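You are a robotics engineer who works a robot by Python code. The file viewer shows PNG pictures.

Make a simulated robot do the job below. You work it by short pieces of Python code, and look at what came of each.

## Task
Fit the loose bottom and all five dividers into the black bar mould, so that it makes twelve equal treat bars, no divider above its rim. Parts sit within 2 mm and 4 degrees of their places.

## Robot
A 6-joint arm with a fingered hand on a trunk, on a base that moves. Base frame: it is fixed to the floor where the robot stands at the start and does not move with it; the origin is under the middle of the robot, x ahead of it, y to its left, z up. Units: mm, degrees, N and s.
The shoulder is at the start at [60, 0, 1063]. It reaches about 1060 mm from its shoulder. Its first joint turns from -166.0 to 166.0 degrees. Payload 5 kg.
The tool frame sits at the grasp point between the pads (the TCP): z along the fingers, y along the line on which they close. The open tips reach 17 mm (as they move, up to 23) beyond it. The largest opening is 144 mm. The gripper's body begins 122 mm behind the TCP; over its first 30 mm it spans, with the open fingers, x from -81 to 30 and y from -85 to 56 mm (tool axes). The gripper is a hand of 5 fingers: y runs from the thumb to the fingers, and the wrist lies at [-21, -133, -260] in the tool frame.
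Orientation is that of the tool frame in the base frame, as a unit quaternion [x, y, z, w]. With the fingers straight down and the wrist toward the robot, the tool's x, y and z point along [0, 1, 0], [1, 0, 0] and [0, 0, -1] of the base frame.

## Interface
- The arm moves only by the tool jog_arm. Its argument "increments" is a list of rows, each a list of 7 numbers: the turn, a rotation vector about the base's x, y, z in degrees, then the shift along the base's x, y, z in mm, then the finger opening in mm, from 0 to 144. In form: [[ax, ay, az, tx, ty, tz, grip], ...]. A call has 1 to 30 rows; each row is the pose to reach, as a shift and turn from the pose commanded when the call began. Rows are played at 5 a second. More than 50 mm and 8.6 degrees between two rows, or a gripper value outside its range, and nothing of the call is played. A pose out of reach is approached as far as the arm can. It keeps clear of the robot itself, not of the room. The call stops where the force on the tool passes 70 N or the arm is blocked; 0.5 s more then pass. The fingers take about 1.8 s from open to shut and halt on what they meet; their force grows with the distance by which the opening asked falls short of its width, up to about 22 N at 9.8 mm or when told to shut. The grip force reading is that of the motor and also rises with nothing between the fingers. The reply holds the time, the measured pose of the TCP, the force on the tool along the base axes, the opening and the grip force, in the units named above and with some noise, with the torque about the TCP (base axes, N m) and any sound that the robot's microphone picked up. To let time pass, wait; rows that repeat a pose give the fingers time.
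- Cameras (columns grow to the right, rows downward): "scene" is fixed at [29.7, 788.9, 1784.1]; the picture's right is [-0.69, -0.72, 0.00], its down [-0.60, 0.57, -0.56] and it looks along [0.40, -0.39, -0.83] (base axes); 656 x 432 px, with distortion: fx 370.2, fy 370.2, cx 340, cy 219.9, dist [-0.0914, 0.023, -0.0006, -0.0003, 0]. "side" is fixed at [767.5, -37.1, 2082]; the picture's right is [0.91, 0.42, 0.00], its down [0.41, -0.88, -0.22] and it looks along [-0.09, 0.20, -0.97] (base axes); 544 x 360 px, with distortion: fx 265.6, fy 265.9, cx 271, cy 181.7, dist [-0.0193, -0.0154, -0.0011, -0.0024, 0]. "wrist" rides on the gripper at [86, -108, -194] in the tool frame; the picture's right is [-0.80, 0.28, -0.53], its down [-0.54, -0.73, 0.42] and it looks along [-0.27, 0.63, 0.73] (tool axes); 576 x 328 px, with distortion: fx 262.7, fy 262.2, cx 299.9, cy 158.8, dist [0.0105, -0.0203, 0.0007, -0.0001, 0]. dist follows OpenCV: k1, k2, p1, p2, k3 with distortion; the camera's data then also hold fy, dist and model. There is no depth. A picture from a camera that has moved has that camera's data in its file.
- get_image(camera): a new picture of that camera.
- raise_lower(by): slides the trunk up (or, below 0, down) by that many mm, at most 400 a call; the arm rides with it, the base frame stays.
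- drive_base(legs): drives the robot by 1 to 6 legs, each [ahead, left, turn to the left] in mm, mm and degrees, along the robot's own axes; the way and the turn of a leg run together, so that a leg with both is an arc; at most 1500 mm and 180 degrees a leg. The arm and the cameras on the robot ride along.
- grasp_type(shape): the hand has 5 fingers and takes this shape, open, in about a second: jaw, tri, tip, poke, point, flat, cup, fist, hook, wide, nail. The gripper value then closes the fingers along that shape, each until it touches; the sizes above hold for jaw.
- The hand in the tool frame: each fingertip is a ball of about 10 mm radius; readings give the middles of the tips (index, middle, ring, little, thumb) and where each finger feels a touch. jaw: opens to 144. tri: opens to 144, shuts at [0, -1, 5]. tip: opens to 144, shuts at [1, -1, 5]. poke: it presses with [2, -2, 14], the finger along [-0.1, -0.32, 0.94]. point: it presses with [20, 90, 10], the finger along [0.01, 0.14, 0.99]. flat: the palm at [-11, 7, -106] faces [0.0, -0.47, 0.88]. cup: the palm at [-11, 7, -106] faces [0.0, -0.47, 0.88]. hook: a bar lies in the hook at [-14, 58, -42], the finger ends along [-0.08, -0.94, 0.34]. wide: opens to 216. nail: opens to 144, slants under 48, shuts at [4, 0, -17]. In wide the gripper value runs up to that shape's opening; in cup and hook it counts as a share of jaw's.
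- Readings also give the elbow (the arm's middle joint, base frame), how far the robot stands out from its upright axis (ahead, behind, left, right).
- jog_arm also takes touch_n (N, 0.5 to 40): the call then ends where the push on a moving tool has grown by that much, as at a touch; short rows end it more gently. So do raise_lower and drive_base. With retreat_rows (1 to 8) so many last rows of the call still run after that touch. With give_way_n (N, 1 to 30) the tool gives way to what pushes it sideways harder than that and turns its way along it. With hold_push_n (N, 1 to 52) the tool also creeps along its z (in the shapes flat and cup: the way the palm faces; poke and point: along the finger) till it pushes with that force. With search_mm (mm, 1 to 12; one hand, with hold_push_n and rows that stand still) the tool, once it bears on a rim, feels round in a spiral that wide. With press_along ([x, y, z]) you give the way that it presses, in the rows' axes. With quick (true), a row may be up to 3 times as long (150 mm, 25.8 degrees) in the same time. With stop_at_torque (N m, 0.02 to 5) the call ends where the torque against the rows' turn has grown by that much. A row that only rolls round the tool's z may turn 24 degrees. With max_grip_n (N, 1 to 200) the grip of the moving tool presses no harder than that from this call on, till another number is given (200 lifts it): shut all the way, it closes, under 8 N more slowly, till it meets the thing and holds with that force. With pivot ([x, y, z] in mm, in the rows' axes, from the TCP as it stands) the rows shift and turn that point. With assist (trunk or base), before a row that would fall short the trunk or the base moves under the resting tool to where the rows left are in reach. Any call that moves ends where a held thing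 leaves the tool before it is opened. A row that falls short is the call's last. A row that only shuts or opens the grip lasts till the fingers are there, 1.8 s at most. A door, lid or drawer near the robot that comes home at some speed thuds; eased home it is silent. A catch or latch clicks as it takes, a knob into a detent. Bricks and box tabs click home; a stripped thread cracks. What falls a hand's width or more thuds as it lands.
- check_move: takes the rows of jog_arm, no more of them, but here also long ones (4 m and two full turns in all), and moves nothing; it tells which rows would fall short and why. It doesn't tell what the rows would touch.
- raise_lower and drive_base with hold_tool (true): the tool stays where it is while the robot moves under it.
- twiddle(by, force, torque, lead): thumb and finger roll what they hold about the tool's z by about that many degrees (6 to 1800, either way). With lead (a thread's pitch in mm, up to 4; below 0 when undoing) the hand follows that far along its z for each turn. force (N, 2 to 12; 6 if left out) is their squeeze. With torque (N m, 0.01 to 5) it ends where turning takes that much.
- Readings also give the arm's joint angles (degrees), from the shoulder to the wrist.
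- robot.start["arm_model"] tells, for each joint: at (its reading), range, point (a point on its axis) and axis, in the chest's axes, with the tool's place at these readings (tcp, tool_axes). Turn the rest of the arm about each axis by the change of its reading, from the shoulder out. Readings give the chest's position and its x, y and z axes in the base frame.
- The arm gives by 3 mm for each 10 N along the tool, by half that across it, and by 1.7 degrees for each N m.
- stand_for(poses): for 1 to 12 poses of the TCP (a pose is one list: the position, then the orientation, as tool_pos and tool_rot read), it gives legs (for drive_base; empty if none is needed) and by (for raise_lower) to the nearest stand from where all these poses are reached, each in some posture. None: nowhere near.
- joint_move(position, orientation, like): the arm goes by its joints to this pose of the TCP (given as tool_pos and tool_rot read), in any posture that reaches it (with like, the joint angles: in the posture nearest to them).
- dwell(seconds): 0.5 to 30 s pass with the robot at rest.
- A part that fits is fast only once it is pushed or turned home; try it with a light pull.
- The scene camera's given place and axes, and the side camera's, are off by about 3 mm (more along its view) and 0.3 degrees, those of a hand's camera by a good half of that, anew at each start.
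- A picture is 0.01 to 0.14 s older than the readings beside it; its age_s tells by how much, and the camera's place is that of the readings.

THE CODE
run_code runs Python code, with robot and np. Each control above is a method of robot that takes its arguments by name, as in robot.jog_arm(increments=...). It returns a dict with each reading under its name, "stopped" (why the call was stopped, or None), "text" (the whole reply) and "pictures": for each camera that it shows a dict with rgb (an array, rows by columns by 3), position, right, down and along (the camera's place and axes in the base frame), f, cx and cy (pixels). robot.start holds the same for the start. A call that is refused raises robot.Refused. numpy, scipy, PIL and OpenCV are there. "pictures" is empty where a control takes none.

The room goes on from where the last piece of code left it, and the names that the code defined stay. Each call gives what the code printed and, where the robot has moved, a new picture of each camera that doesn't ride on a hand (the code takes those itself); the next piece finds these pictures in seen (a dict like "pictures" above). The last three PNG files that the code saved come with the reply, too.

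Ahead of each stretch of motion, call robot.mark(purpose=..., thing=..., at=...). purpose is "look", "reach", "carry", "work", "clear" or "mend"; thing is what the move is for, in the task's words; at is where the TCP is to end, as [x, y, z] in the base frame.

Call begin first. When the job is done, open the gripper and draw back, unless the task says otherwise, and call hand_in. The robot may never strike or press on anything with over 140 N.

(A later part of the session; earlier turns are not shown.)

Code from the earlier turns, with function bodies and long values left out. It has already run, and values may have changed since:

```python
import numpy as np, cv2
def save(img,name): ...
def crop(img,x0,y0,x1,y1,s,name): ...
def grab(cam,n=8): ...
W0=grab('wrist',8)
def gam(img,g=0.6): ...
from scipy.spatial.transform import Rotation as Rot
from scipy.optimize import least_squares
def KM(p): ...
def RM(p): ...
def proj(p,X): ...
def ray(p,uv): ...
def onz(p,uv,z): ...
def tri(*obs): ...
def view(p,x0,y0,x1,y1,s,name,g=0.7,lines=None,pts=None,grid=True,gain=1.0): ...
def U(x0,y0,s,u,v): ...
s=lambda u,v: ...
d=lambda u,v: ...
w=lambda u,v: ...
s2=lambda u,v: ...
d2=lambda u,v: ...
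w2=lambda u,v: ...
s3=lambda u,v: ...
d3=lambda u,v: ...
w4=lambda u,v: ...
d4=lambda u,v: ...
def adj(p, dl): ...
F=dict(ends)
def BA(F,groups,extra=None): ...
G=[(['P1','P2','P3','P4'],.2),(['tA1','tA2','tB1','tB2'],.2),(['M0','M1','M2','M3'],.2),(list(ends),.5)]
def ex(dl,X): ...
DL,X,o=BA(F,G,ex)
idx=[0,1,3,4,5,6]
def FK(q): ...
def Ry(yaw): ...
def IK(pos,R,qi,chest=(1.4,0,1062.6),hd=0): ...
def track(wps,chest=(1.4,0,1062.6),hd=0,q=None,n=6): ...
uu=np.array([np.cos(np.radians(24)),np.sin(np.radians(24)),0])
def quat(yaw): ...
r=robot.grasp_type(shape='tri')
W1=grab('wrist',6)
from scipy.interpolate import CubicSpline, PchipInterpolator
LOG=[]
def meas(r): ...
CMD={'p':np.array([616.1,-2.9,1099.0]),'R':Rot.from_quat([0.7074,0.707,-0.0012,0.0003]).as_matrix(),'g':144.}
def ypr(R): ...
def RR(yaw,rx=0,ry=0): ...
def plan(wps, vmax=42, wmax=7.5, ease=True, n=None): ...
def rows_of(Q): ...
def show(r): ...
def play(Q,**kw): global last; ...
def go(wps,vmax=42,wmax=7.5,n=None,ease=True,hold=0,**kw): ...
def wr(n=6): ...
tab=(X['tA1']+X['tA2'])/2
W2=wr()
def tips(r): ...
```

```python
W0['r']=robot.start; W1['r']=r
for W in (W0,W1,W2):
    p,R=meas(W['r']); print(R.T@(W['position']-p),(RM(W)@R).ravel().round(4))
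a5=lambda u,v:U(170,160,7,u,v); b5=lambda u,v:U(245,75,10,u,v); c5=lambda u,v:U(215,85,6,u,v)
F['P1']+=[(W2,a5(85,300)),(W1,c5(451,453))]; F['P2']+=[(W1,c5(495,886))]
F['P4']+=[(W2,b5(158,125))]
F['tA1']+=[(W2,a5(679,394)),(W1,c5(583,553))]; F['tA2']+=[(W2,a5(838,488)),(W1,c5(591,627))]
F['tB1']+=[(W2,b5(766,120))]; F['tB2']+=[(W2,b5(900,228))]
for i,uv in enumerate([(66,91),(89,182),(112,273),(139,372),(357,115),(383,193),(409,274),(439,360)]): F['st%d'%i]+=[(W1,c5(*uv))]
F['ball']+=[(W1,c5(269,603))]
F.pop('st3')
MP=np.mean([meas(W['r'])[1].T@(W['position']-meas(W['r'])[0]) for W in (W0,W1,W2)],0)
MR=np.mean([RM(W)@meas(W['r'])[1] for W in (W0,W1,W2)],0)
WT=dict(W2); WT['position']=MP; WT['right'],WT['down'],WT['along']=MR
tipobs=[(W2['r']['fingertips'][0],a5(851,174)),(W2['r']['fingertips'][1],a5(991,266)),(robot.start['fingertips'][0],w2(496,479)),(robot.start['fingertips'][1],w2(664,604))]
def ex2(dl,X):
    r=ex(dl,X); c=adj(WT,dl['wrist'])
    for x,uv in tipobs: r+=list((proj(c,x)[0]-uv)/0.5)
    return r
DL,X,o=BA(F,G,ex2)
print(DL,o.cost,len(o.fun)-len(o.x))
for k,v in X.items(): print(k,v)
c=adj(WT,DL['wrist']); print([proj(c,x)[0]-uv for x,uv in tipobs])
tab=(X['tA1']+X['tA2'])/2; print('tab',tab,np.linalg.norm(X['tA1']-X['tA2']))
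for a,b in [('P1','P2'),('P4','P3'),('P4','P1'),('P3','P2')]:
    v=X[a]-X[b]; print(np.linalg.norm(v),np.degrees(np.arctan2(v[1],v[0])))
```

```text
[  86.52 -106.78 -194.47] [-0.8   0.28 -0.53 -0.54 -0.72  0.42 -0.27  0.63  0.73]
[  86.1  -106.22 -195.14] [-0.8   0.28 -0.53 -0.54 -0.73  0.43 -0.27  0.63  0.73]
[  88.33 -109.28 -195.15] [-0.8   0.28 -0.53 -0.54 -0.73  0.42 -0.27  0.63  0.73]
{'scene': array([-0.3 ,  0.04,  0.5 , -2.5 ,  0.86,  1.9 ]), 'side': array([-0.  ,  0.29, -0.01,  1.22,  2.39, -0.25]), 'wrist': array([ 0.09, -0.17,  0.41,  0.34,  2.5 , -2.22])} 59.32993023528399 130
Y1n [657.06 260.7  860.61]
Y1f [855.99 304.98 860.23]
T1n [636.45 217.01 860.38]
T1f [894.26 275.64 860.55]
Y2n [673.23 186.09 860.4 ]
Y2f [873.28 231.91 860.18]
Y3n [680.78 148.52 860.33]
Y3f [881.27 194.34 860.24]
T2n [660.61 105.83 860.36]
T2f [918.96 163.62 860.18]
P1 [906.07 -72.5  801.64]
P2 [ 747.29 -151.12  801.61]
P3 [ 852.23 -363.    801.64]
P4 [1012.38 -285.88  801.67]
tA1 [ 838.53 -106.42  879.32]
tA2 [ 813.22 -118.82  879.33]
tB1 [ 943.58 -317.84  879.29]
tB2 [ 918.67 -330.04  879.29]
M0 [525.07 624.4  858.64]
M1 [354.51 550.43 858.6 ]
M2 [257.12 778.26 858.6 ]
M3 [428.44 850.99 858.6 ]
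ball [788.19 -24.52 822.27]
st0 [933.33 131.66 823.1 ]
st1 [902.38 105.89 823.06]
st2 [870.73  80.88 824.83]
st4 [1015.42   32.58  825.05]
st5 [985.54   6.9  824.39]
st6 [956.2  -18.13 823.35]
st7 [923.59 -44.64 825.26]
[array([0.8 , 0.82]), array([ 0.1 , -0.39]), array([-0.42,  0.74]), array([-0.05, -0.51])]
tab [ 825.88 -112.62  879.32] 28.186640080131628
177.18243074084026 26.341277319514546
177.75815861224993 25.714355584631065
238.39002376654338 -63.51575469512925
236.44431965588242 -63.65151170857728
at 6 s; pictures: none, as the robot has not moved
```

```python
def BA2(F,groups,extra,views,sv=(.12,.12,.12,1,1,1)):
    names=list(F); X0=np.array([tri(*F[n])[0] for n in names]); cams=['scene','side','wrist']
    sig={'scene':[.3,.3,.3,3,3,5],'side':[.3,.3,.3,3,3,5],'wrist':[.17,.17,.17,1.7,1.7,2.5]}
    nv=len(views); ids={id(p):i for i,p in enumerate(views)}
    def un(v): return {c:v[6*i:6*i+6] for i,c in enumerate(cams)},v[18:18+6*nv].reshape(-1,6),v[18+6*nv:].reshape(-1,3)
    def res(v):
        dl,dv,X=un(v); r=[];cache={}
        for n,x in zip(names,X):
            for p,uv in F[n]:
                if id(p) not in cache: cache[id(p)]=adj(p,dl[p['cam']]+(dv[ids[id(p)]] if id(p) in ids else 0))
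                r+=list((proj(cache[id(p)],x)[0]-uv)/0.35)
        for c in cams: r+=list(dl[c]/sig[c])
        r+=list((dv/np.array(sv)).ravel())
        for g,sg in groups:
            z=np.array([X[names.index(n),2] for n in g]); r+=list((z-z.mean())/sg)
        r+=extra(dl,dict(zip(names,X))); return np.array(r)
    o=least_squares(res,np.r_[np.zeros(18+6*nv),X0.ravel()]); dl,dv,Xs=un(o.x)
    return dl,dv,dict(zip(names,Xs)),o
WT['position']=np.array([86.5,-107.6,-194.5])
DL,DV,X,o=BA2(F,G,ex2,[W0,W1,W2]); print(DL,DV,o.cost)
CT=adj(WT,DL['wrist']); c2=adj(W2,DL['wrist']+DV[2])
def totool(c,x): return CT['position']+(np.array(x)-c['position'])@RM(c).T@RM(CT)
for k in ['tA1','tA2','tB1','tB2','P1','P2','P3','P4']: print(k,X[k],totool(c2,X[k]))
print([proj(CT,x)[0]-uv for x,uv in tipobs])
```

```text
{'scene': array([-0.26,  0.11,  0.19, -0.93,  1.37,  3.92]), 'side': array([-0.05,  0.19, -0.23,  1.51,  2.75,  1.55]), 'wrist': array([ 0.05, -0.02, -0.07, -0.48,  1.99, -1.82])} [[ 0.08  0.06  0.05  0.2   0.26 -0.23]
 [-0.06 -0.06  0.01 -0.54  0.1  -0.09]
 [ 0.05  0.01 -0.06  0.14 -0.41 -0.26]] 38.020752059960806
tA1 [ 838.65 -107.    879.84] [11.58  3.95 40.3 ]
tA2 [ 813.43 -119.6   879.86] [-16.61   3.89  40.31]
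tB1 [ 944.7  -317.61  879.82] [ 11.79 239.75  40.72]
tB2 [ 919.92 -330.12  879.82] [-15.97 239.81  40.76]
P1 [905.44 -72.93 802.07] [ 86.67   3.36 117.95]
P2 [ 747.67 -152.39  802.05] [-89.98   3.53 118.24]
P3 [ 853.54 -363.52  802.07] [-90.17 239.72 118.61]
P4 [1012.72 -285.29  802.09] [ 87.2  241.28 118.34]
[array([0.58, 0.58]), array([-0.19, -0.45]), array([-0.37,  0.55]), array([-0.08, -0.53])]
at 6 s; pictures: none, as the robot has not moved
```

```python
def cur(): return np.r_[CMD['p'],ypr(CMD['R']),CMD['g']]
def rel(dt=(0,0,0),dr=(0,0,0),g=None,dw=(0,0,0)):
    v=cur(); v[:3]+=Ry(v[3])@np.array(dt,float)+np.array(dw,float); v[3:6]+=dr
    if g is not None: v[6]=g
    return v
a=rel((-2.3,4.3,25),g=30); b=rel((-2.3,4.3,46.3),g=24)
go([a,b],vmax=16)
W3=wr(4)
view(W3,170,130,350,290,6,'a.png',g=.7)
```

```text
t 7.7 stop None pos [ 826.6 -116.9  870.1] ypr [-63.29   0.03  -0.11] F [0.3, -0.3, -0.3] T [0.01, -0.01, -0.01] gap 25.3 gf 0.0
    ['fingertips: [[12.2, 21.2, 5.9], [-12.5, 20.1, 5.3], [-34.8, -10.8, -80.2], [-51.4, -11.6, -89.5], [1.7, -19.8, 3.4]]', 'joint angles: [9.4, 34.7, 0.0, 89.7, -59.5, 48.8, 73.2]', "joints allow a turn about the tool's z of: [70.0, -30.0]", 'trunk travel left (down, up): [-472.0, 118.0]']
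at 8 s; pictures: scene, side, a.png
```

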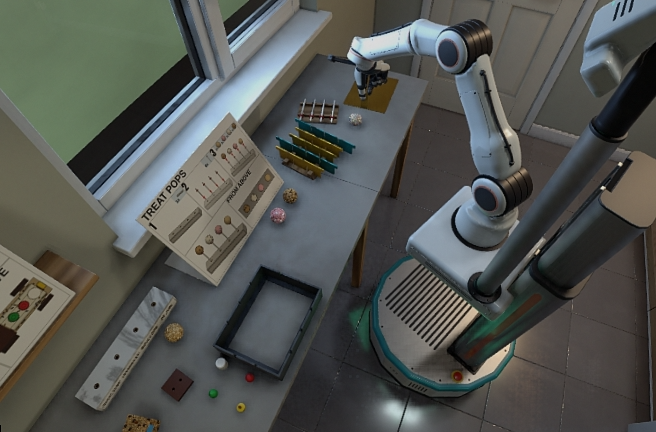

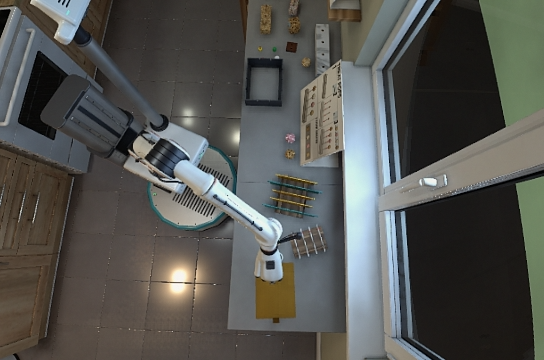

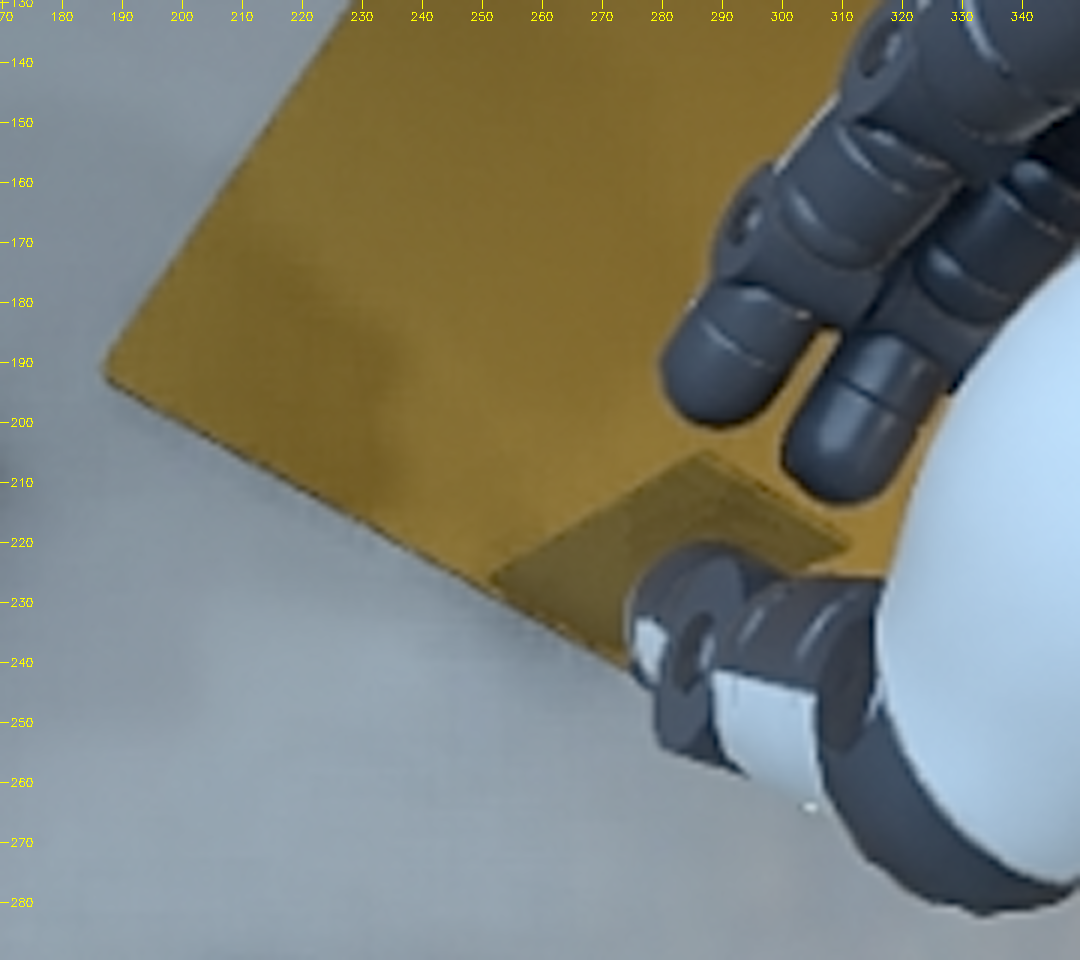

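```python
a6=lambda u,v:U(170,130,6,u,v)
c3=adj(W3,DL['wrist'])
print([proj(c3,X[k])[0]-a6(*uv) for k,uv in [('P1',(102,370)),('tA1',(705,450)),('tA2',(853,546))]])
for k in ['tA1','tA2','P1']: print(k,totool(c3,X[k]))
print([proj(CT,x)[0]-a6(*uv) for x,uv in zip(last['fingertips'],[(721,369),(842,445)])])
p,R=meas(last); print(R.T@(W3['position']-p), cur())
```

```text
[array([-1.82, -0.44]), array([-2.07, -0.05]), array([-0.75, -0.15])]
tA1 [15.54 -1.71 -7.41]
tA2 [-12.65  -1.74  -7.43]
P1 [90.53 -2.27 70.34]
[array([-1.05, -0.79]), array([-0.65,  0.26])]
[  86.03 -109.3  -196.92] [ 826.58 -116.57  871.7   -63.3     0.      0.     24.  ]
at 8 s; pictures: none, as the robot has not moved
```

```python
play(np.array([rel(g=0)]))
W4=wr(4)
robot.mark(purpose='carry',thing='loose bottom',at=[437,592,875])
go([rel(dw=(0,0,45))],vmax=10,hold=2)
W5=wr(6)
view(W4,150,40,400,290,4,'a.png',g=.7)
view(W5,150,40,400,290,4,'b.png',g=.7)
S=grab('scene',4); view(S,320,30,430,130,9,'c.png')
```

```text
t 9.3 stop None pos [ 826.5 -117.5  871.7] ypr [-63.29  -0.14   0.09] F [0.4, -0.4, -0.7] T [-0.04, -0.01, 0.01] gap 0.0 gf 21.8
    ['mean force: [-0.23, -0.14, 0.27]', 'fingertips: [[12.2, 8.0, 4.9], [-11.8, 6.9, 5.1], [-34.5, -9.6, -85.3], [-50.8, -10.3, -94.4], [-0.2, -9.4, 4.5]]', 'touch: [[11.6, 0.5, 5.7], [-12.4, -0.8, 4.6], -, -, [0.5, -1.7, 4.5]]', 'joint angles: [9.4, 34.6, 0.0, 89.9, -59.7, 48.7, 73.3]', "joints allow a turn about the tool's z of: [70.0, -30.0]", 'trunk travel left (down, up): [-472.0, 118.0]']
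t 11.3 stop None pos [ 825.6 -117.7  915.4] ypr [-63.4    0.11   0.03] F [-0.7, 0.5, -0.6] T [0.02, 0.03, 0.02] gap 0.0 gf 21.7
    ['mean force: [-0.06, -0.36, -1.21]', 'fingertips: [[12.2, 8.0, 4.9], [-11.8, 6.9, 5.1], [-35.7, -6.2, -93.6], [-51.6, -7.9, -100.5], [-0.2, -9.4, 4.5]]', 'touch: [[11.8, 0.3, 3.6], [-10.2, 0.0, 4.4], -, -, [-0.2, -2.0, 4.6]]', 'joint angles: [9.5, 31.3, 0.0, 87.9, -56.9, 53.1, 66.6]', "joints allow a turn about the tool's z of: [70.0, -30.0]", 'trunk travel left (down, up): [-472.0, 118.0]']
at 11 s; pictures: scene, side, a.png, b.png, c.png
```

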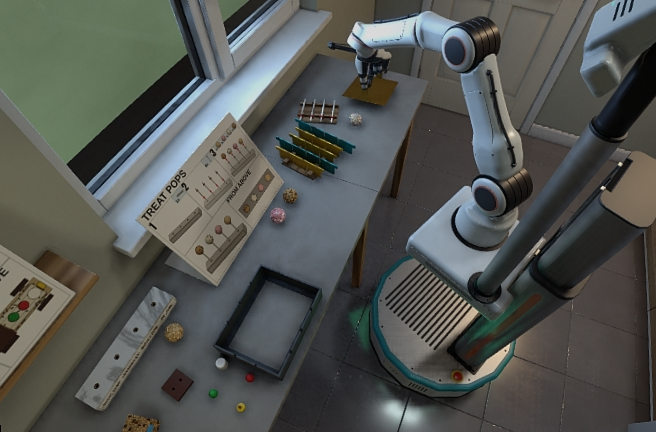

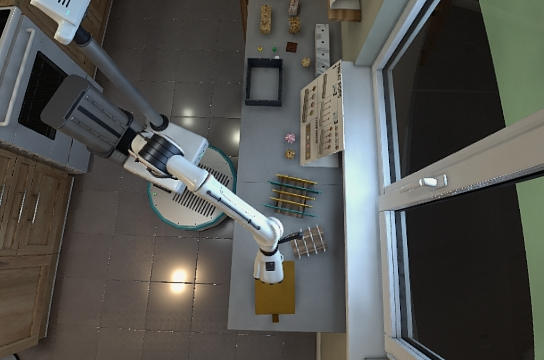

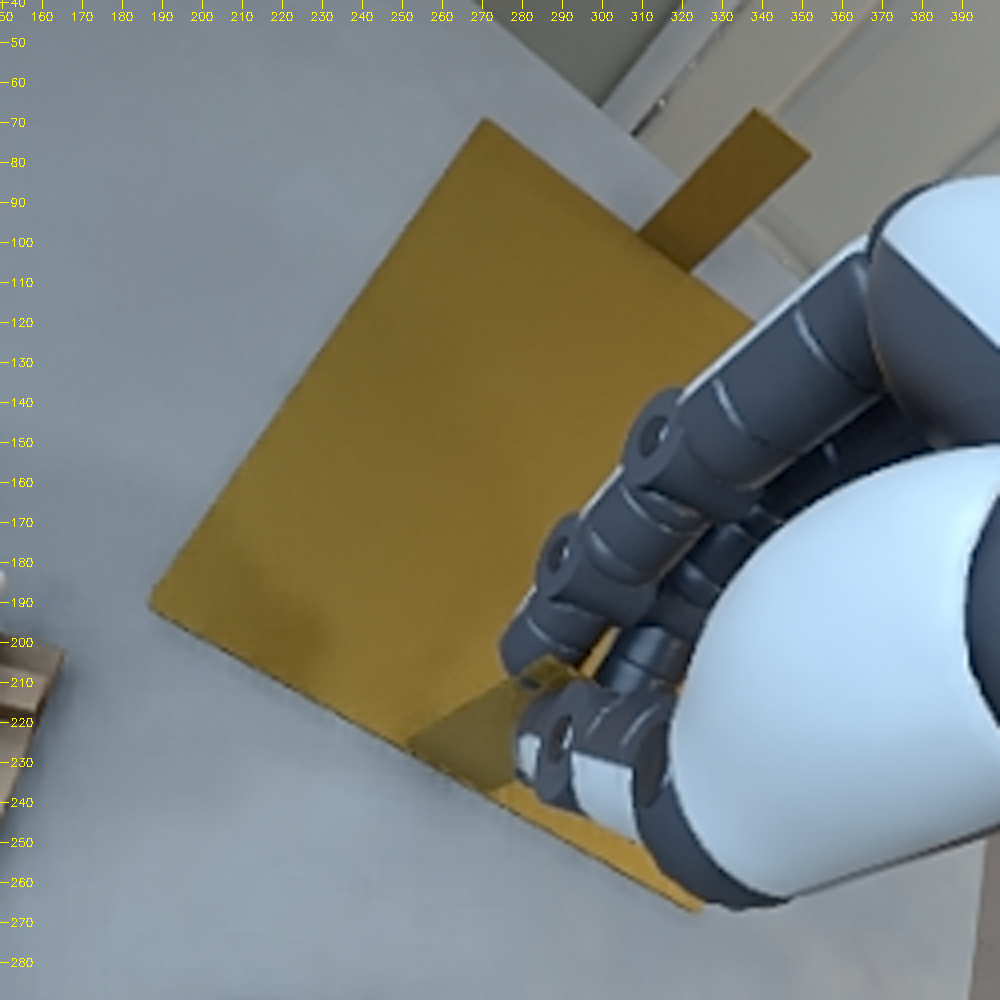

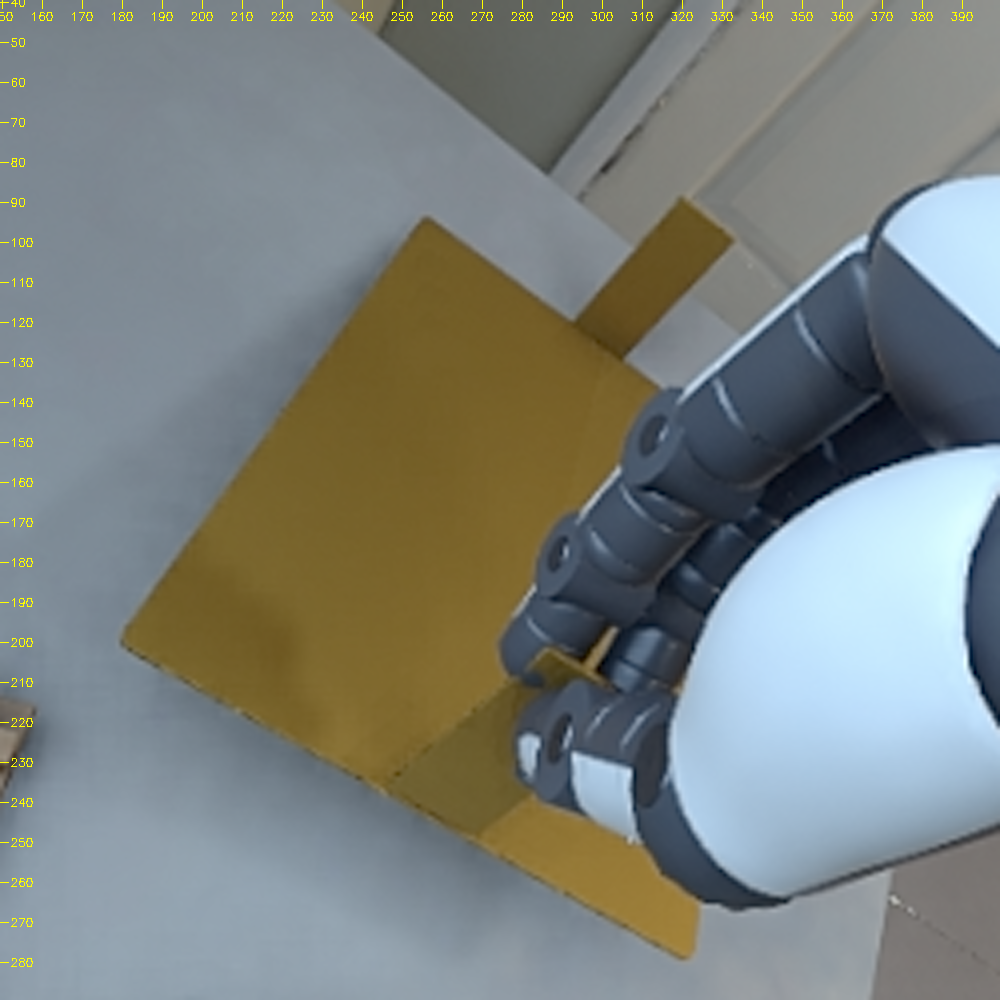

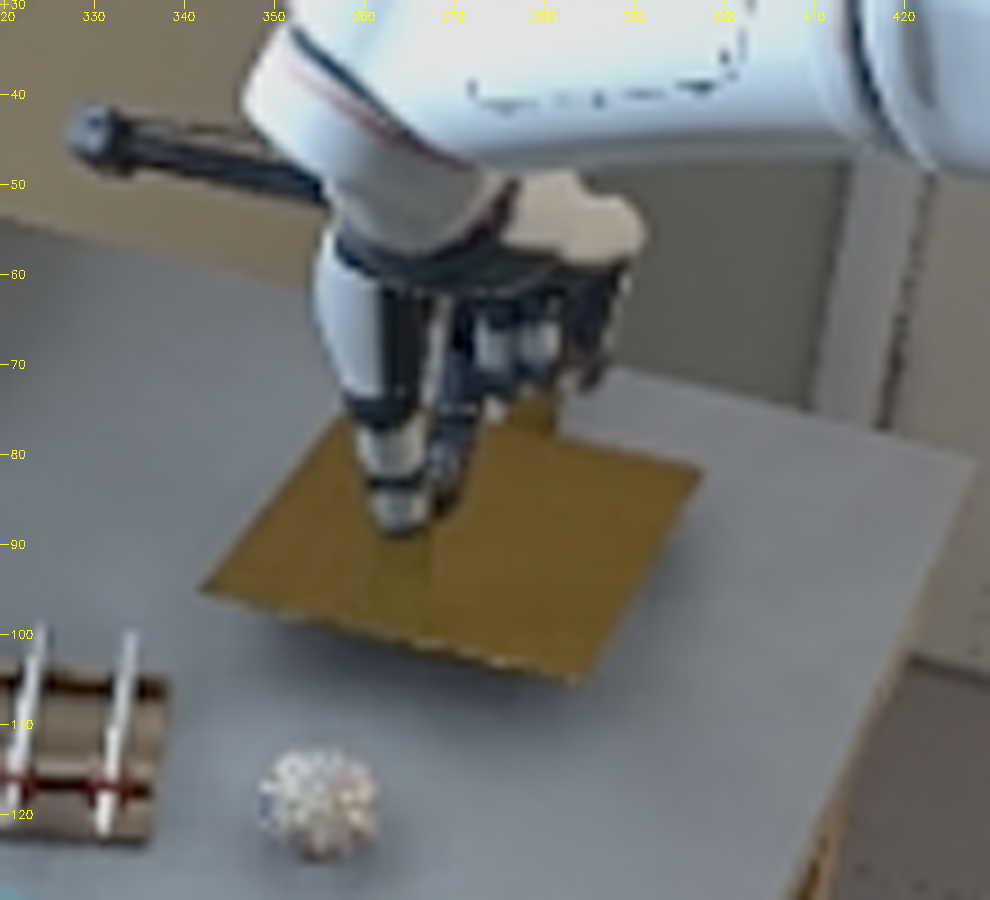

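```python
from scipy.ndimage import map_coordinates, gaussian_filter
HAND=np.array([[576,328],[576,120],[400,78],[372,84],[360,96],[318,132],[306,138],[302,158],[288,166],[281,178],[280,188],[271,202],[274,212],[275,228],[281,242],[305,256],[320,268],[345,270],[420,235],[450,290],[480,328]],np.float32)
def inmask(uv,poly): return cv2.pointPolygonTest(poly,(float(uv[0]),float(uv[1])),False)>=0
def find_edges(cam,segs,rng=3,step=2.5,mask=None,minG=3,trim=1.5,log=True):
    img=cam['avg']; img=np.log(img+12)*60 if log else img
    out=[]
    for si,sg in enumerate(segs):
        A,B=np.array(sg[0],float),np.array(sg[1],float); opt=sg[2] if len(sg)>2 else {}
        ua,ub=proj(cam,[A,B]); Lp=np.linalg.norm(ub-ua)
        if Lp<2*trim+.5 or Lp>3000: continue
        n=max(int((Lp-2*trim)/step),1)
        for t in (trim+(np.arange(n)+.5)/n*(Lp-2*trim))/Lp:
            P_=A+(B-A)*t; u0,u1=proj(cam,[P_,P_+(B-A)*1e-3]); tg=(u1-u0)/np.linalg.norm(u1-u0); nr=np.array([-tg[1],tg[0]])
            H,Wd=img.shape[:2]
            if not(4<u0[0]<Wd-5 and 4<u0[1]<H-5): continue
            if mask is not None and any(inmask(u0,m) for m in mask): continue
            rg=opt.get('rng',rng); o_=np.arange(-rg-1,rg+1.01,.25); pr=0
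            for k in (-1,0,1):
                pts=u0+np.outer(o_,nr)+k*tg
                pr=pr+np.stack([map_coordinates(img[...,c],[pts[:,1],pts[:,0]],order=1) for c in range(3)],1)/3
            g=(pr[4:]-pr[:-4]); og=o_[2:-2]
            if 'w' in opt:
                sgn=1
                if 'into' in opt: sgn=np.sign((proj(cam,P_+np.array(opt['into'])*.5)[0]-u0)@nr)
                m=g@np.array(opt['w'],float)*sgn
            else: m=np.linalg.norm(g,axis=1)/1.73
            m2=m*np.exp(-.5*(og/(rg*1.2))**2); i=np.argmax(m2)
            if m[i]<minG or i<2 or i>len(m)-3: continue
            lo,hi=max(i-3,0),min(i+4,len(m)); ww=np.clip(m[lo:hi]-.5*m[i],0,None); off=(ww*og[lo:hi]).sum()/ww.sum()
            out.append((si,t,u0+off*nr,nr,m[i]))
    return out
def edge_res(cam,segs,E):
    if not E: return np.zeros(0)
    A=np.array([segs[e[0]][0] for e in E],float);B=np.array([segs[e[0]][1] for e in E],float);t=np.array([e[1] for e in E])[:,None]
    uv=proj(cam,A+(B-A)*t); return ((uv-np.array([e[2] for e in E]))*np.array([e[3] for e in E])).sum(1)
def fit(model,v0,prior=None,rngs=(4,2.5,1.5),sig=.35,verbose=True,**kw):
    # model(v) -> list of (cam,segs,mask)
    v=np.array(v0,float)
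    for rg in rngs:
        Es=[find_edges(c,sg,rng=rg,mask=m,**kw) for c,sg,m in model(v)]
        def f(x):
            r=np.concatenate([edge_res(c,sg,E) for (c,sg,m),E in zip(model(x),Es)])/sig
            r=np.sign(r)*np.sqrt(2*np.log1p(r*r/2))
            return np.r_[r,prior(x)] if prior else r
        o=least_squares(f,v,diff_step=None,x_scale='jac'); v=o.x
    sd=np.sqrt(np.diag(np.linalg.pinv(o.jac.T@o.jac)))
    if verbose:
        for (c,sg,m),E in zip(model(v),Es):
            r=edge_res(c,sg,E); ii=np.array([e[0] for e in E])
            print('  n',len(E),'med|r| %.2f'%np.median(np.abs(r)),' '.join('%d:%d/%.2f'%(k,(ii==k).sum(),np.median(r[ii==k])) for k in np.unique(ii)))
    return v,sd
def xf(segs,R,t):
    out=[]
    for s_ in segs:
        o_=dict(s_[2]) if len(s_)>2 else {}
        if 'into' in o_: o_['into']=R@np.array(o_['into'],float)
        out.append((R@np.array(s_[0],float)+t,R@np.array(s_[1],float)+t,o_))
    return out
def TC(W):
    c=dict(CT); c['avg']=W['avg']; c['rgb']=W['rgb']; return c
YEL=[.5,.3,-.8]
def plate_segs(Wd=176.6,L=236.6,tw=28,th=77.8):
    # tool-like axes: y along plate, z down; origin near-edge centre on top face
    h=Wd/2;t=tw/2
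    S=lambda a,b,into:(a,b,{'w':YEL,'into':into})
    return [S((h,0,0),(h,L,0),(-1,0,0)),S((h,0,.7),(-h,0,.7),(0,1,0)),S((h,L,0),(t,L,0),(0,-1,0)),S((-t,L,0),(-h,L,0),(0,-1,0)),
            S((t,L,0),(t,L,-th),(-1,0,0)),S((-t,L,0),(-t,L,-th),(1,0,0)),S((t,L,-th),(-t,L,-th),(0,0,1)),S((-h,0,0),(-h,30,0),(1,0,0)),
            ((t,0,-5),(t,0,-55),{})]
def pose6(v): return Rot.from_rotvec(v[3:6],degrees=True).as_matrix(),np.array(v[:3])
def fitplate(W,v0,**kw):
    return fit(lambda v:[(TC(W),xf(plate_segs(),*pose6(v)),[HAND])],v0,**kw)
vp4,sd=fitplate(W4,[0.5,-1.5,70,0,0,0]); print(vp4,sd)
vp5,sd=fitplate(W5,[0.5,-14,68,11,0,0],rngs=(6,3,1.5)); print(vp5,sd)
view(TC(W5),150,40,400,290,4,'b.png',lines=[s_[:2] for s_ in xf(plate_segs(),*pose6(vp5))])
```

```text
n 184 med|r| 0.06 0:58/0.02 1:57/0.01 2:17/-0.01 3:6/0.29 4:16/-0.73 5:16/0.25 6:6/-0.44 8:8/-0.24
[ 1.5   0.6  76.28 -1.15  0.32  0.04] [0.08 0.35 0.87 0.16 0.13 0.04]
  n 185 med|r| 0.08 0:51/0.01 1:64/-0.00 2:16/0.04 3:3/0.07 4:16/-0.53 5:15/0.55 6:5/-1.37 7:4/-0.16 8:11/0.09
[  1.84 -15.7   66.02  11.71   0.05   0.73] [0.08 0.14 0.38 0.07 0.09 0.03]
at 11 s; pictures: b.png
```

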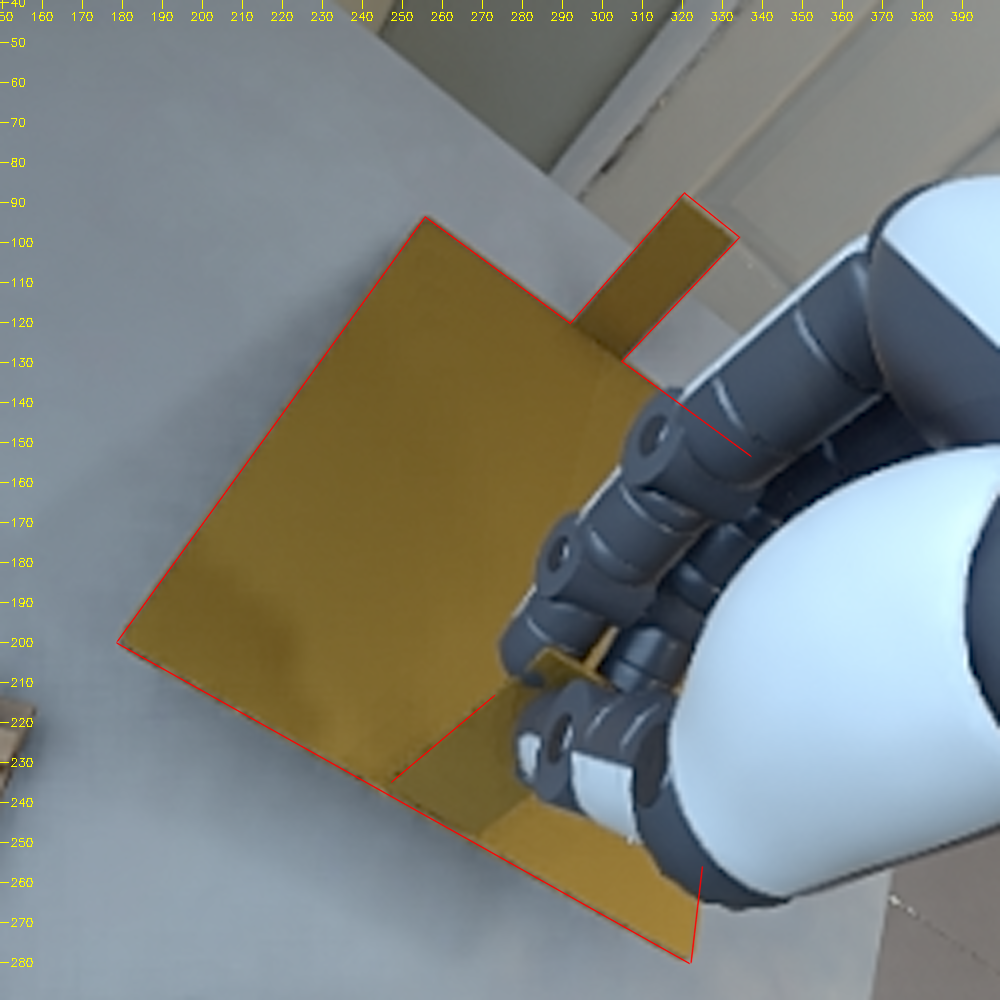

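```python
go([rel(dw=(0,0,45),dr=(0,-16,0))],vmax=9,wmax=3,hold=3)
W6=wr(6)
view(W6,150,40,400,328,4,'a.png',g=.7)
S=grab('scene',4); view(S,320,30,430,130,9,'c.png')
```

```text
t 13.6 stop None pos [ 826.  -117.   960.6] ypr [-62.91 -15.62   0.02] F [0.1, -0.4, -2.2] T [0.23, 0.13, 0.03] gap 0.0 gf 22.4
    ['mean force: [-0.27, -0.12, -2.53]', 'fingertips: [[13.4, 10.2, 4.9], [-11.8, 8.9, 6.6], [-35.7, -6.2, -93.6], [-51.6, -7.9, -100.5], [1.1, -8.4, 2.9]]', 'touch: [[14.1, 4.9, -1.8], [-10.6, 2.3, 1.8], -, -, [0.7, -1.6, 7.8]]', 'joint angles: [4.1, 25.9, 0.0, 96.5, -81.6, 55.7, 87.9]', "joints allow a turn about the tool's z of: [90.0, -40.0]", 'trunk travel left (down, up): [-472.0, 118.0]']
at 14 s; pictures: scene, side, a.png, c.png
```

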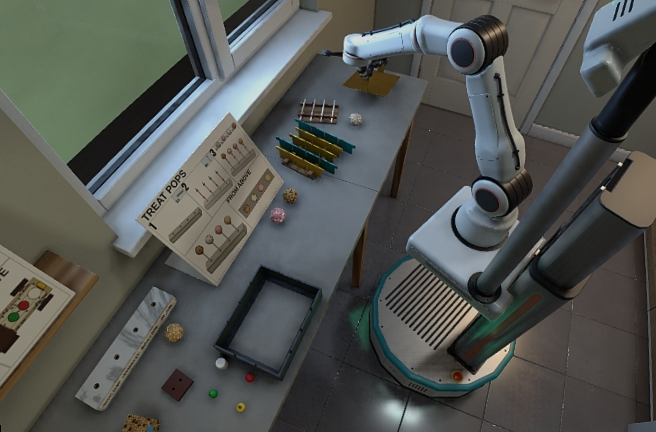

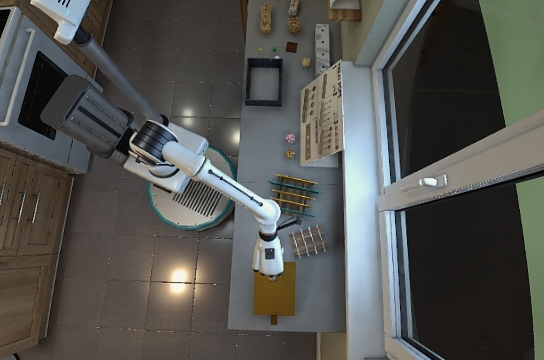

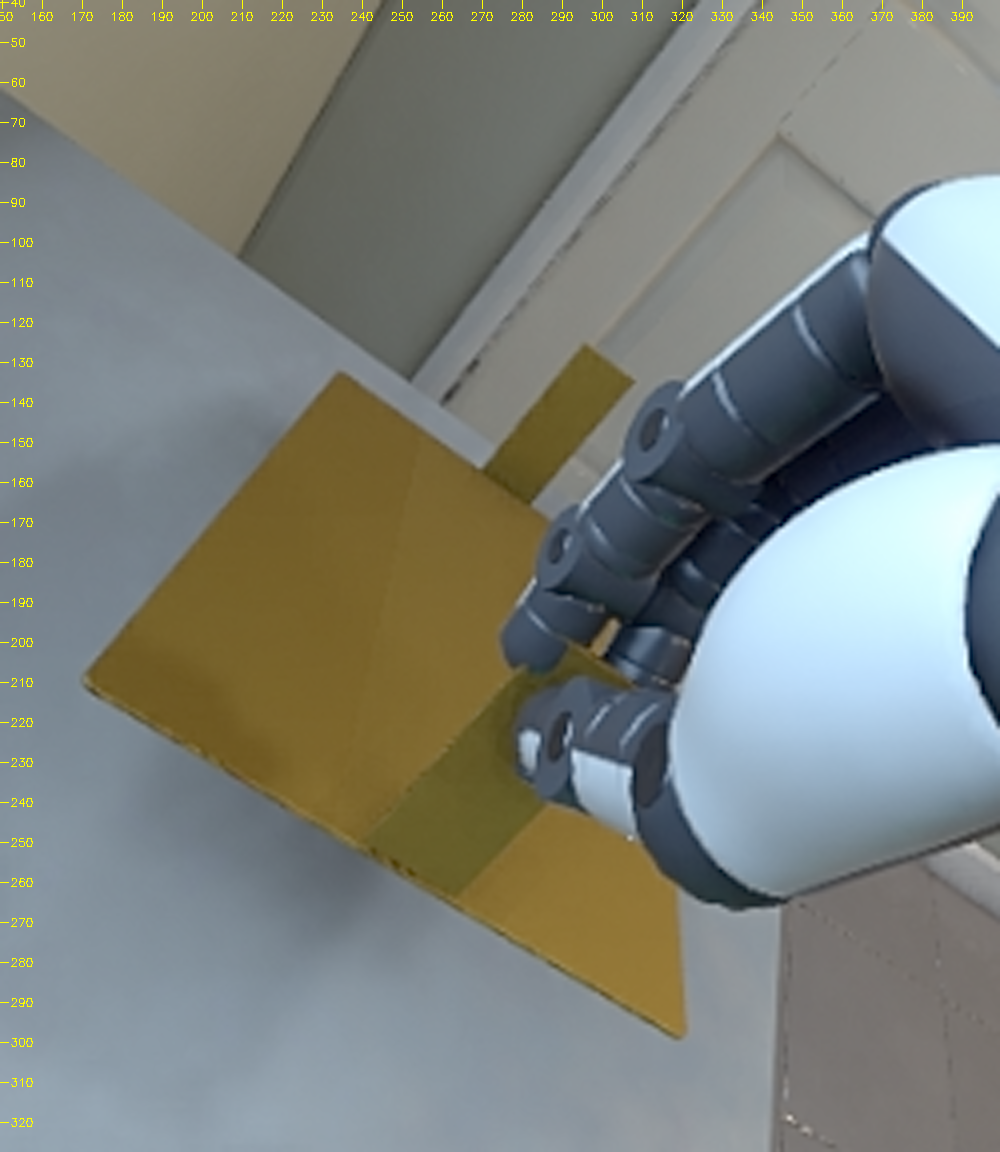

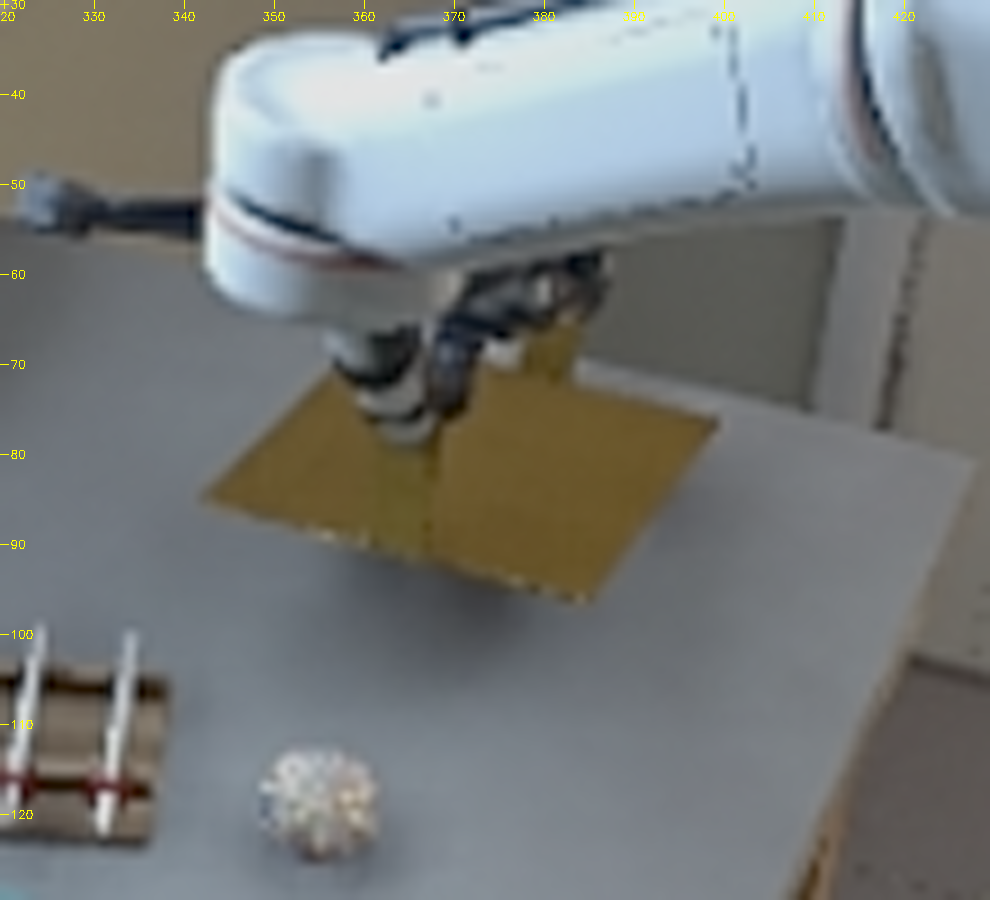

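```python
a7=lambda u,v:U(150,40,4,u,v)
def pnp(cam,obs,v0):
    f=lambda v:np.concatenate([proj(cam,pose6(v)[0]@np.array(x)+v[:3])[0]-uv for x,uv in obs])
    o=least_squares(f,v0); return o.x,o.fun
v,e=pnp(CT,[((88.3,0,0),a7(83,679)),((88.3,236.6,0),a7(339,371)),((-88.3,0,0),a7(686,1037)),((14,236.6,-77.8),a7(586,342)),((-14,236.6,-77.8),a7(635,381))],[0,-30,60,30,0,0]); print(v,e)
vp6,sd=fitplate(W6,v,rngs=(3,2,1.5)); print(vp6,sd)
def plate_world(v,c):
    R,t=pose6(v); Rw=RR(*c[3:6]); return Rw@R,c[:3]+Rw@t
Rw,tw_=plate_world(vp6,np.r_[meas(last)[0],ypr(meas(last)[1])]); print(ypr(Rw),tw_,tw_+Rw@[0,236.6,0])
R,t=pose6(vp6); print('tips in plate frame',(np.array(last['fingertips'])[[0,1,4]]-t)@R)
W7=wr(6); print(fitplate(W7,vp6,rngs=(2,1.5)))
view(TC(W6),150,100,360,310,5,'b.png',lines=[s_[:2] for s_ in xf(plate_segs(),*pose6(vp6))])
```

```text
[  3.09 -32.89  58.65  30.59   0.68   3.01] [ 0.18 -0.11 -0.09  0.4  -0.16  0.21 -0.24 -0.31  0.22 -0.21]
  n 184 med|r| 0.07 0:39/0.01 1:69/-0.00 2:15/0.04 3:1/0.12 4:15/-0.38 5:15/0.51 6:5/-1.11 7:8/-0.06 8:17/-0.02
[  3.37 -33.94  58.15  30.28   0.59   3.02] [0.09 0.1  0.3  0.05 0.06 0.03]
[-65.72  14.69   0.65] [ 821.27 -100.28  895.46] [ 915.37 -308.91  835.48]
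tips in plate frame [[ 12.15  10.74 -67.99]
 [-13.08  11.67 -66.45]
 [ -1.13  -5.72 -60.63]]
  n 184 med|r| 0.07 0:39/0.01 1:69/0.01 2:15/0.03 3:1/0.11 4:15/-0.38 5:15/0.53 6:5/-1.12 7:8/-0.06 8:17/-0.00
(array([  3.37, -33.95,  58.12,  30.28,   0.59,   3.02]), array([0.09, 0.1 , 0.3 , 0.05, 0.06, 0.03]))
at 14 s; pictures: b.png
```

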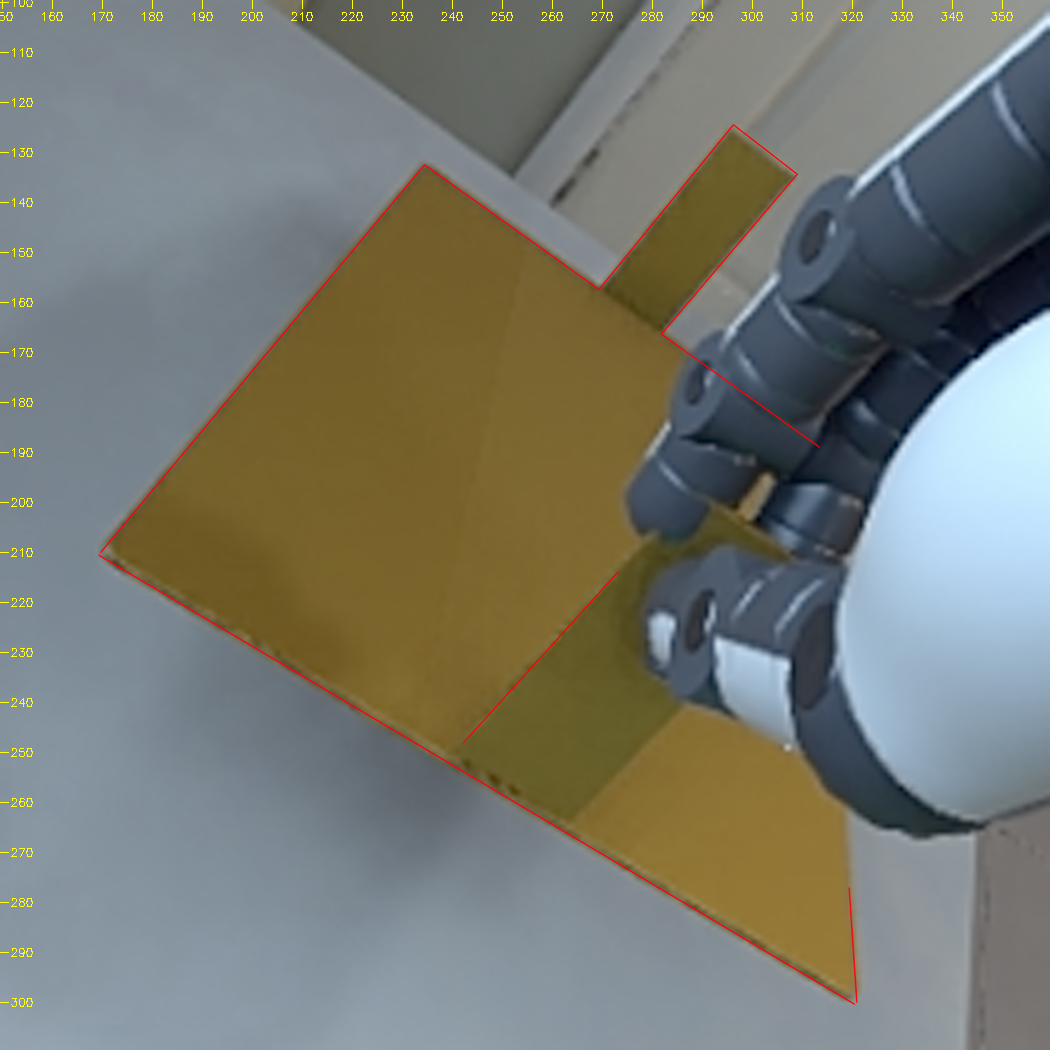

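```python
CH=np.array([100.5,90.7,1062.1])
sgn_pts=np.array([[582,746.5,803],[751,365,803],[884,421,1058],[716,803,1058]],float)
SG=np.array([sgn_pts[0]*(1-a)*(1-b)+sgn_pts[1]*a*(1-b)+sgn_pts[2]*a*b+sgn_pts[3]*(1-a)*b for a in np.linspace(0,1,30) for b in np.linspace(0,1,22)])
from scipy.spatial import cKDTree
SGT=cKDTree(SG)
PP=np.array([[88,0,0],[-88,0,0],[88,237,0],[-88,237,0],[0,237,0],[0,237,-78],[88,120,0],[-88,120,0]],float)
def audit(Q,q=None,pts=None,pr=True):
    q=np.array(last['joint angles']) if q is None else q; out=[]
    for v in Q:
        R=RR(*v[3:6]); qn,e=IK(v[:3],R,q,CH,0); st=np.abs(qn-q).max(); q=qn
        if pts is not None:
            Pw=v[:3]+pts@R.T; c=(SGT.query(Pw)[0].min(),Pw[:,2].min(),(Pw@uu).max())
        else: c=(0,0,0)
        out.append(np.r_[e,st,c,q])
        if pr: print(v[:6].round(0),q[idx].round(0),'e%.0f step %.0f sign %.0f zmin %.0f umax %.0f'%(e,st,*c))
    return np.array(out)
R,t=pose6(vp6); PT=PP@R.T+t
M=np.array([X['M%d'%i] for i in range(4)]); mc=M.mean(0); 
a1=(M[0]-M[1]+M[3]-M[2]); a2=(M[3]-M[0]+M[2]-M[1]); print(mc,np.linalg.norm(a1)/2,np.linalg.norm(a2)/2,np.degrees(np.arctan2(a1[1],a1[0])),np.degrees(np.arctan2(a2[1],a2[0])))
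wps=[[790,-70,1020,-52,-15,0,0],[650,130,1085,-2,-10,0,0],[530,370,1085,62,-13,0,0],[436,592,985,116,-30,0,0]]
Q=plan(wps,vmax=36,wmax=7.2); print(len(Q)); A=audit(Q,pts=PT)
```

```text
[388.52 697.81 857.27] 185.6475844538769 246.8534906068956 23.482607786139315 113.37440691661075
29
[ 822. -111.  971.  -62.  -16.   -0.] [  4.  24.  98. -82.  55.  87.] e0 step 2 sign 452 zmin 846 umax 801
[812. -98. 990. -59. -16.  -0.] [  3.  20. 100. -80.  54.  85.] e0 step 4 sign 435 zmin 864 umax 808
[ 796.  -78. 1014.  -54.  -15.   -0.] [  2.  14. 105. -78.  50.  81.] e0 step 6 sign 408 zmin 886 umax 819
[ 777.  -53. 1030.  -48.  -15.    0.] [  2.   9. 110. -75.  46.  77.] e0 step 6 sign 376 zmin 900 umax 831
[ 758.  -28. 1044.  -42.  -14.    0.] [  1.   3. 114. -70.  42.  71.] e0 step 6 sign 345 zmin 911 umax 842
[ 739.   -1. 1055.  -35.  -13.    0.] [  0.  -2. 117. -64.  38.  64.] e0 step 8 sign 318 zmin 920 umax 851
[ 719.   26. 1065.  -28.  -12.    0.] [ -1.  -7. 121. -56.  35.  54.] e0 step 10 sign 295 zmin 927 umax 858
[ 699.   54. 1074.  -21.  -11.    0.] [ -2. -12. 123. -46.  32.  42.] e0 step 12 sign 279 zmin 932 umax 863
[ 681.   81. 1080.  -14.  -11.    0.] [ -2. -16. 125. -36.  31.  29.] e0 step 13 sign 257 zmin 936 umax 865
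[ 663.  109. 1084.   -7.  -10.    0.] [ -4. -19. 127. -26.  30.  17.] e0 step 13 sign 222 zmin 939 umax 865
[ 646.  136. 1085.   -0.  -10.    0.] [ -5. -21. 129. -16.  30.   4.] e0 step 13 sign 181 zmin 939 umax 864
[ 631.  163. 1085.    7.  -10.    0.] [ -6. -23. 131.  -6.  30.  -9.] e0 step 13 sign 127 zmin 939 umax 861
[ 617.  189. 1085.   14.  -10.    0.] [ -7. -25. 132.   3.  31. -22.] e0 step 13 sign 80 zmin 940 umax 861
[ 604.  215. 1085.   21.  -10.    0.] [ -8. -25. 132.  11.  32. -34.] e0 step 12 sign 57 zmin 941 umax 864
[ 591.  241. 1085.   28.  -11.    0.] [-10. -26. 133.  19.  34. -45.] e0 step 11 sign 67 zmin 942 umax 864
[ 578.  266. 1085.   35.  -11.    0.] [-11. -25. 133.  25.  37. -55.] e0 step 10 sign 68 zmin 943 umax 861
[ 566.  292. 1085.   42.  -11.    0.] [-13. -25. 132.  29.  40. -65.] e0 step 9 sign 58 zmin 944 umax 856
[ 554.  318. 1085.   49.  -12.    0.] [-15. -23. 132.  33.  43. -73.] e0 step 8 sign 52 zmin 946 umax 856
[ 541.  345. 1085.   56.  -12.    0.] [-17. -22. 131.  36.  46. -80.] e0 step 7 sign 53 zmin 948 umax 856
[ 529.  372. 1085.   63.  -13.    0.] [-19. -19. 129.  39.  49. -87.] e0 step 7 sign 58 zmin 950 umax 852
[ 517.  400. 1082.   69.  -14.    0.] [-22. -17. 128.  41.  52. -94.] e0 step 7 sign 64 zmin 950 umax 846
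[ 504.  427. 1076.   76.  -15.    0.] [ -24.  -14.  127.   45.   55. -102.] e0 step 8 sign 71 zmin 948 umax 837
[ 492.  454. 1065.   83.  -17.    0.] [ -26.  -10.  125.   48.   58. -111.] e0 step 8 sign 79 zmin 945 umax 825
[ 481.  482. 1052.   90.  -19.    0.] [ -28.   -5.  124.   51.   61. -119.] e0 step 9 sign 89 zmin 940 umax 811
[ 469.  509. 1037.   96.  -22.    0.] [ -30.    0.  122.   54.   65. -128.] e0 step 9 sign 102 zmin 934 umax 794
[ 458.  536. 1021.  103.  -24.    0.] [ -32.    6.  119.   55.   70. -136.] e0 step 8 sign 130 zmin 927 umax 774
[ 447.  563. 1004.  109.  -27.    0.] [ -34.   13.  115.   56.   75. -143.] e0 step 7 sign 147 zmin 921 umax 752
[440. 582. 991. 114. -29.   0.] [ -35.   18.  112.   55.   79. -147.] e0 step 5 sign 151 zmin 916 umax 735
[436. 592. 985. 116. -30.   0.] [ -36.   20.  110.   55.   81. -149.] e0 step 3 sign 153 zmin 914 umax 727
at 14 s; pictures: none, as the robot has not moved
```

```python
def hand_for(Rrel,trel,Rw,tw):
    Rh=Rw@Rrel.T; return np.r_[tw-Rh@trel,ypr(Rh)]
ev=Ry(113.4)[:,1]
h=hand_for(*pose6(vp6),RR(113.4,0),np.array([388.5,697.8,905])-118.3*ev); print(h)
wps=[[785,-70,1020,-52,-15,0,0],[640,125,1085,-2,-10,0,0],[515,365,1085,62,-13,0,0],list(h)+[0]]
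Q=plan(wps,vmax=36,wmax=7.2); print(len(Q)); A=audit(Q,pts=PT,pr=False); print(A[:,:2].max(0),A[:,2:4].min(0),A[:,5:].min(0),A[:,5:].max(0))
print(robot.check_move(increments=rows_of(Q))['text'])
```

```text
[437.08 590.04 972.39 116.91 -30.24  -1.52]
29
[ 0.   13.42] [ 66.33 845.91] [ -35.51  -28.48    0.     97.75  -81.6    30.02 -152.71] [  3.68  24.22   0.   134.67  56.84  80.49  87.23]
would fall short: row 29 (row 29: joint 4, 6 at its end (1 is at the shoulder); short by 11.0 mm and 301.0 degrees; another posture of the arm reaches the last pose; with assist the robot looks for a place from which the rows are in reach)
fingertips at the last pose, as now bent (base frame): [[420.0, 594.0, 972.0], [442.0, 605.0, 972.0], [489.0, 558.0, 1050.0], [507.0, 561.0, 1056.0], [438.0, 584.0, 965.0]]
at 14 s; pictures: scene, side
```

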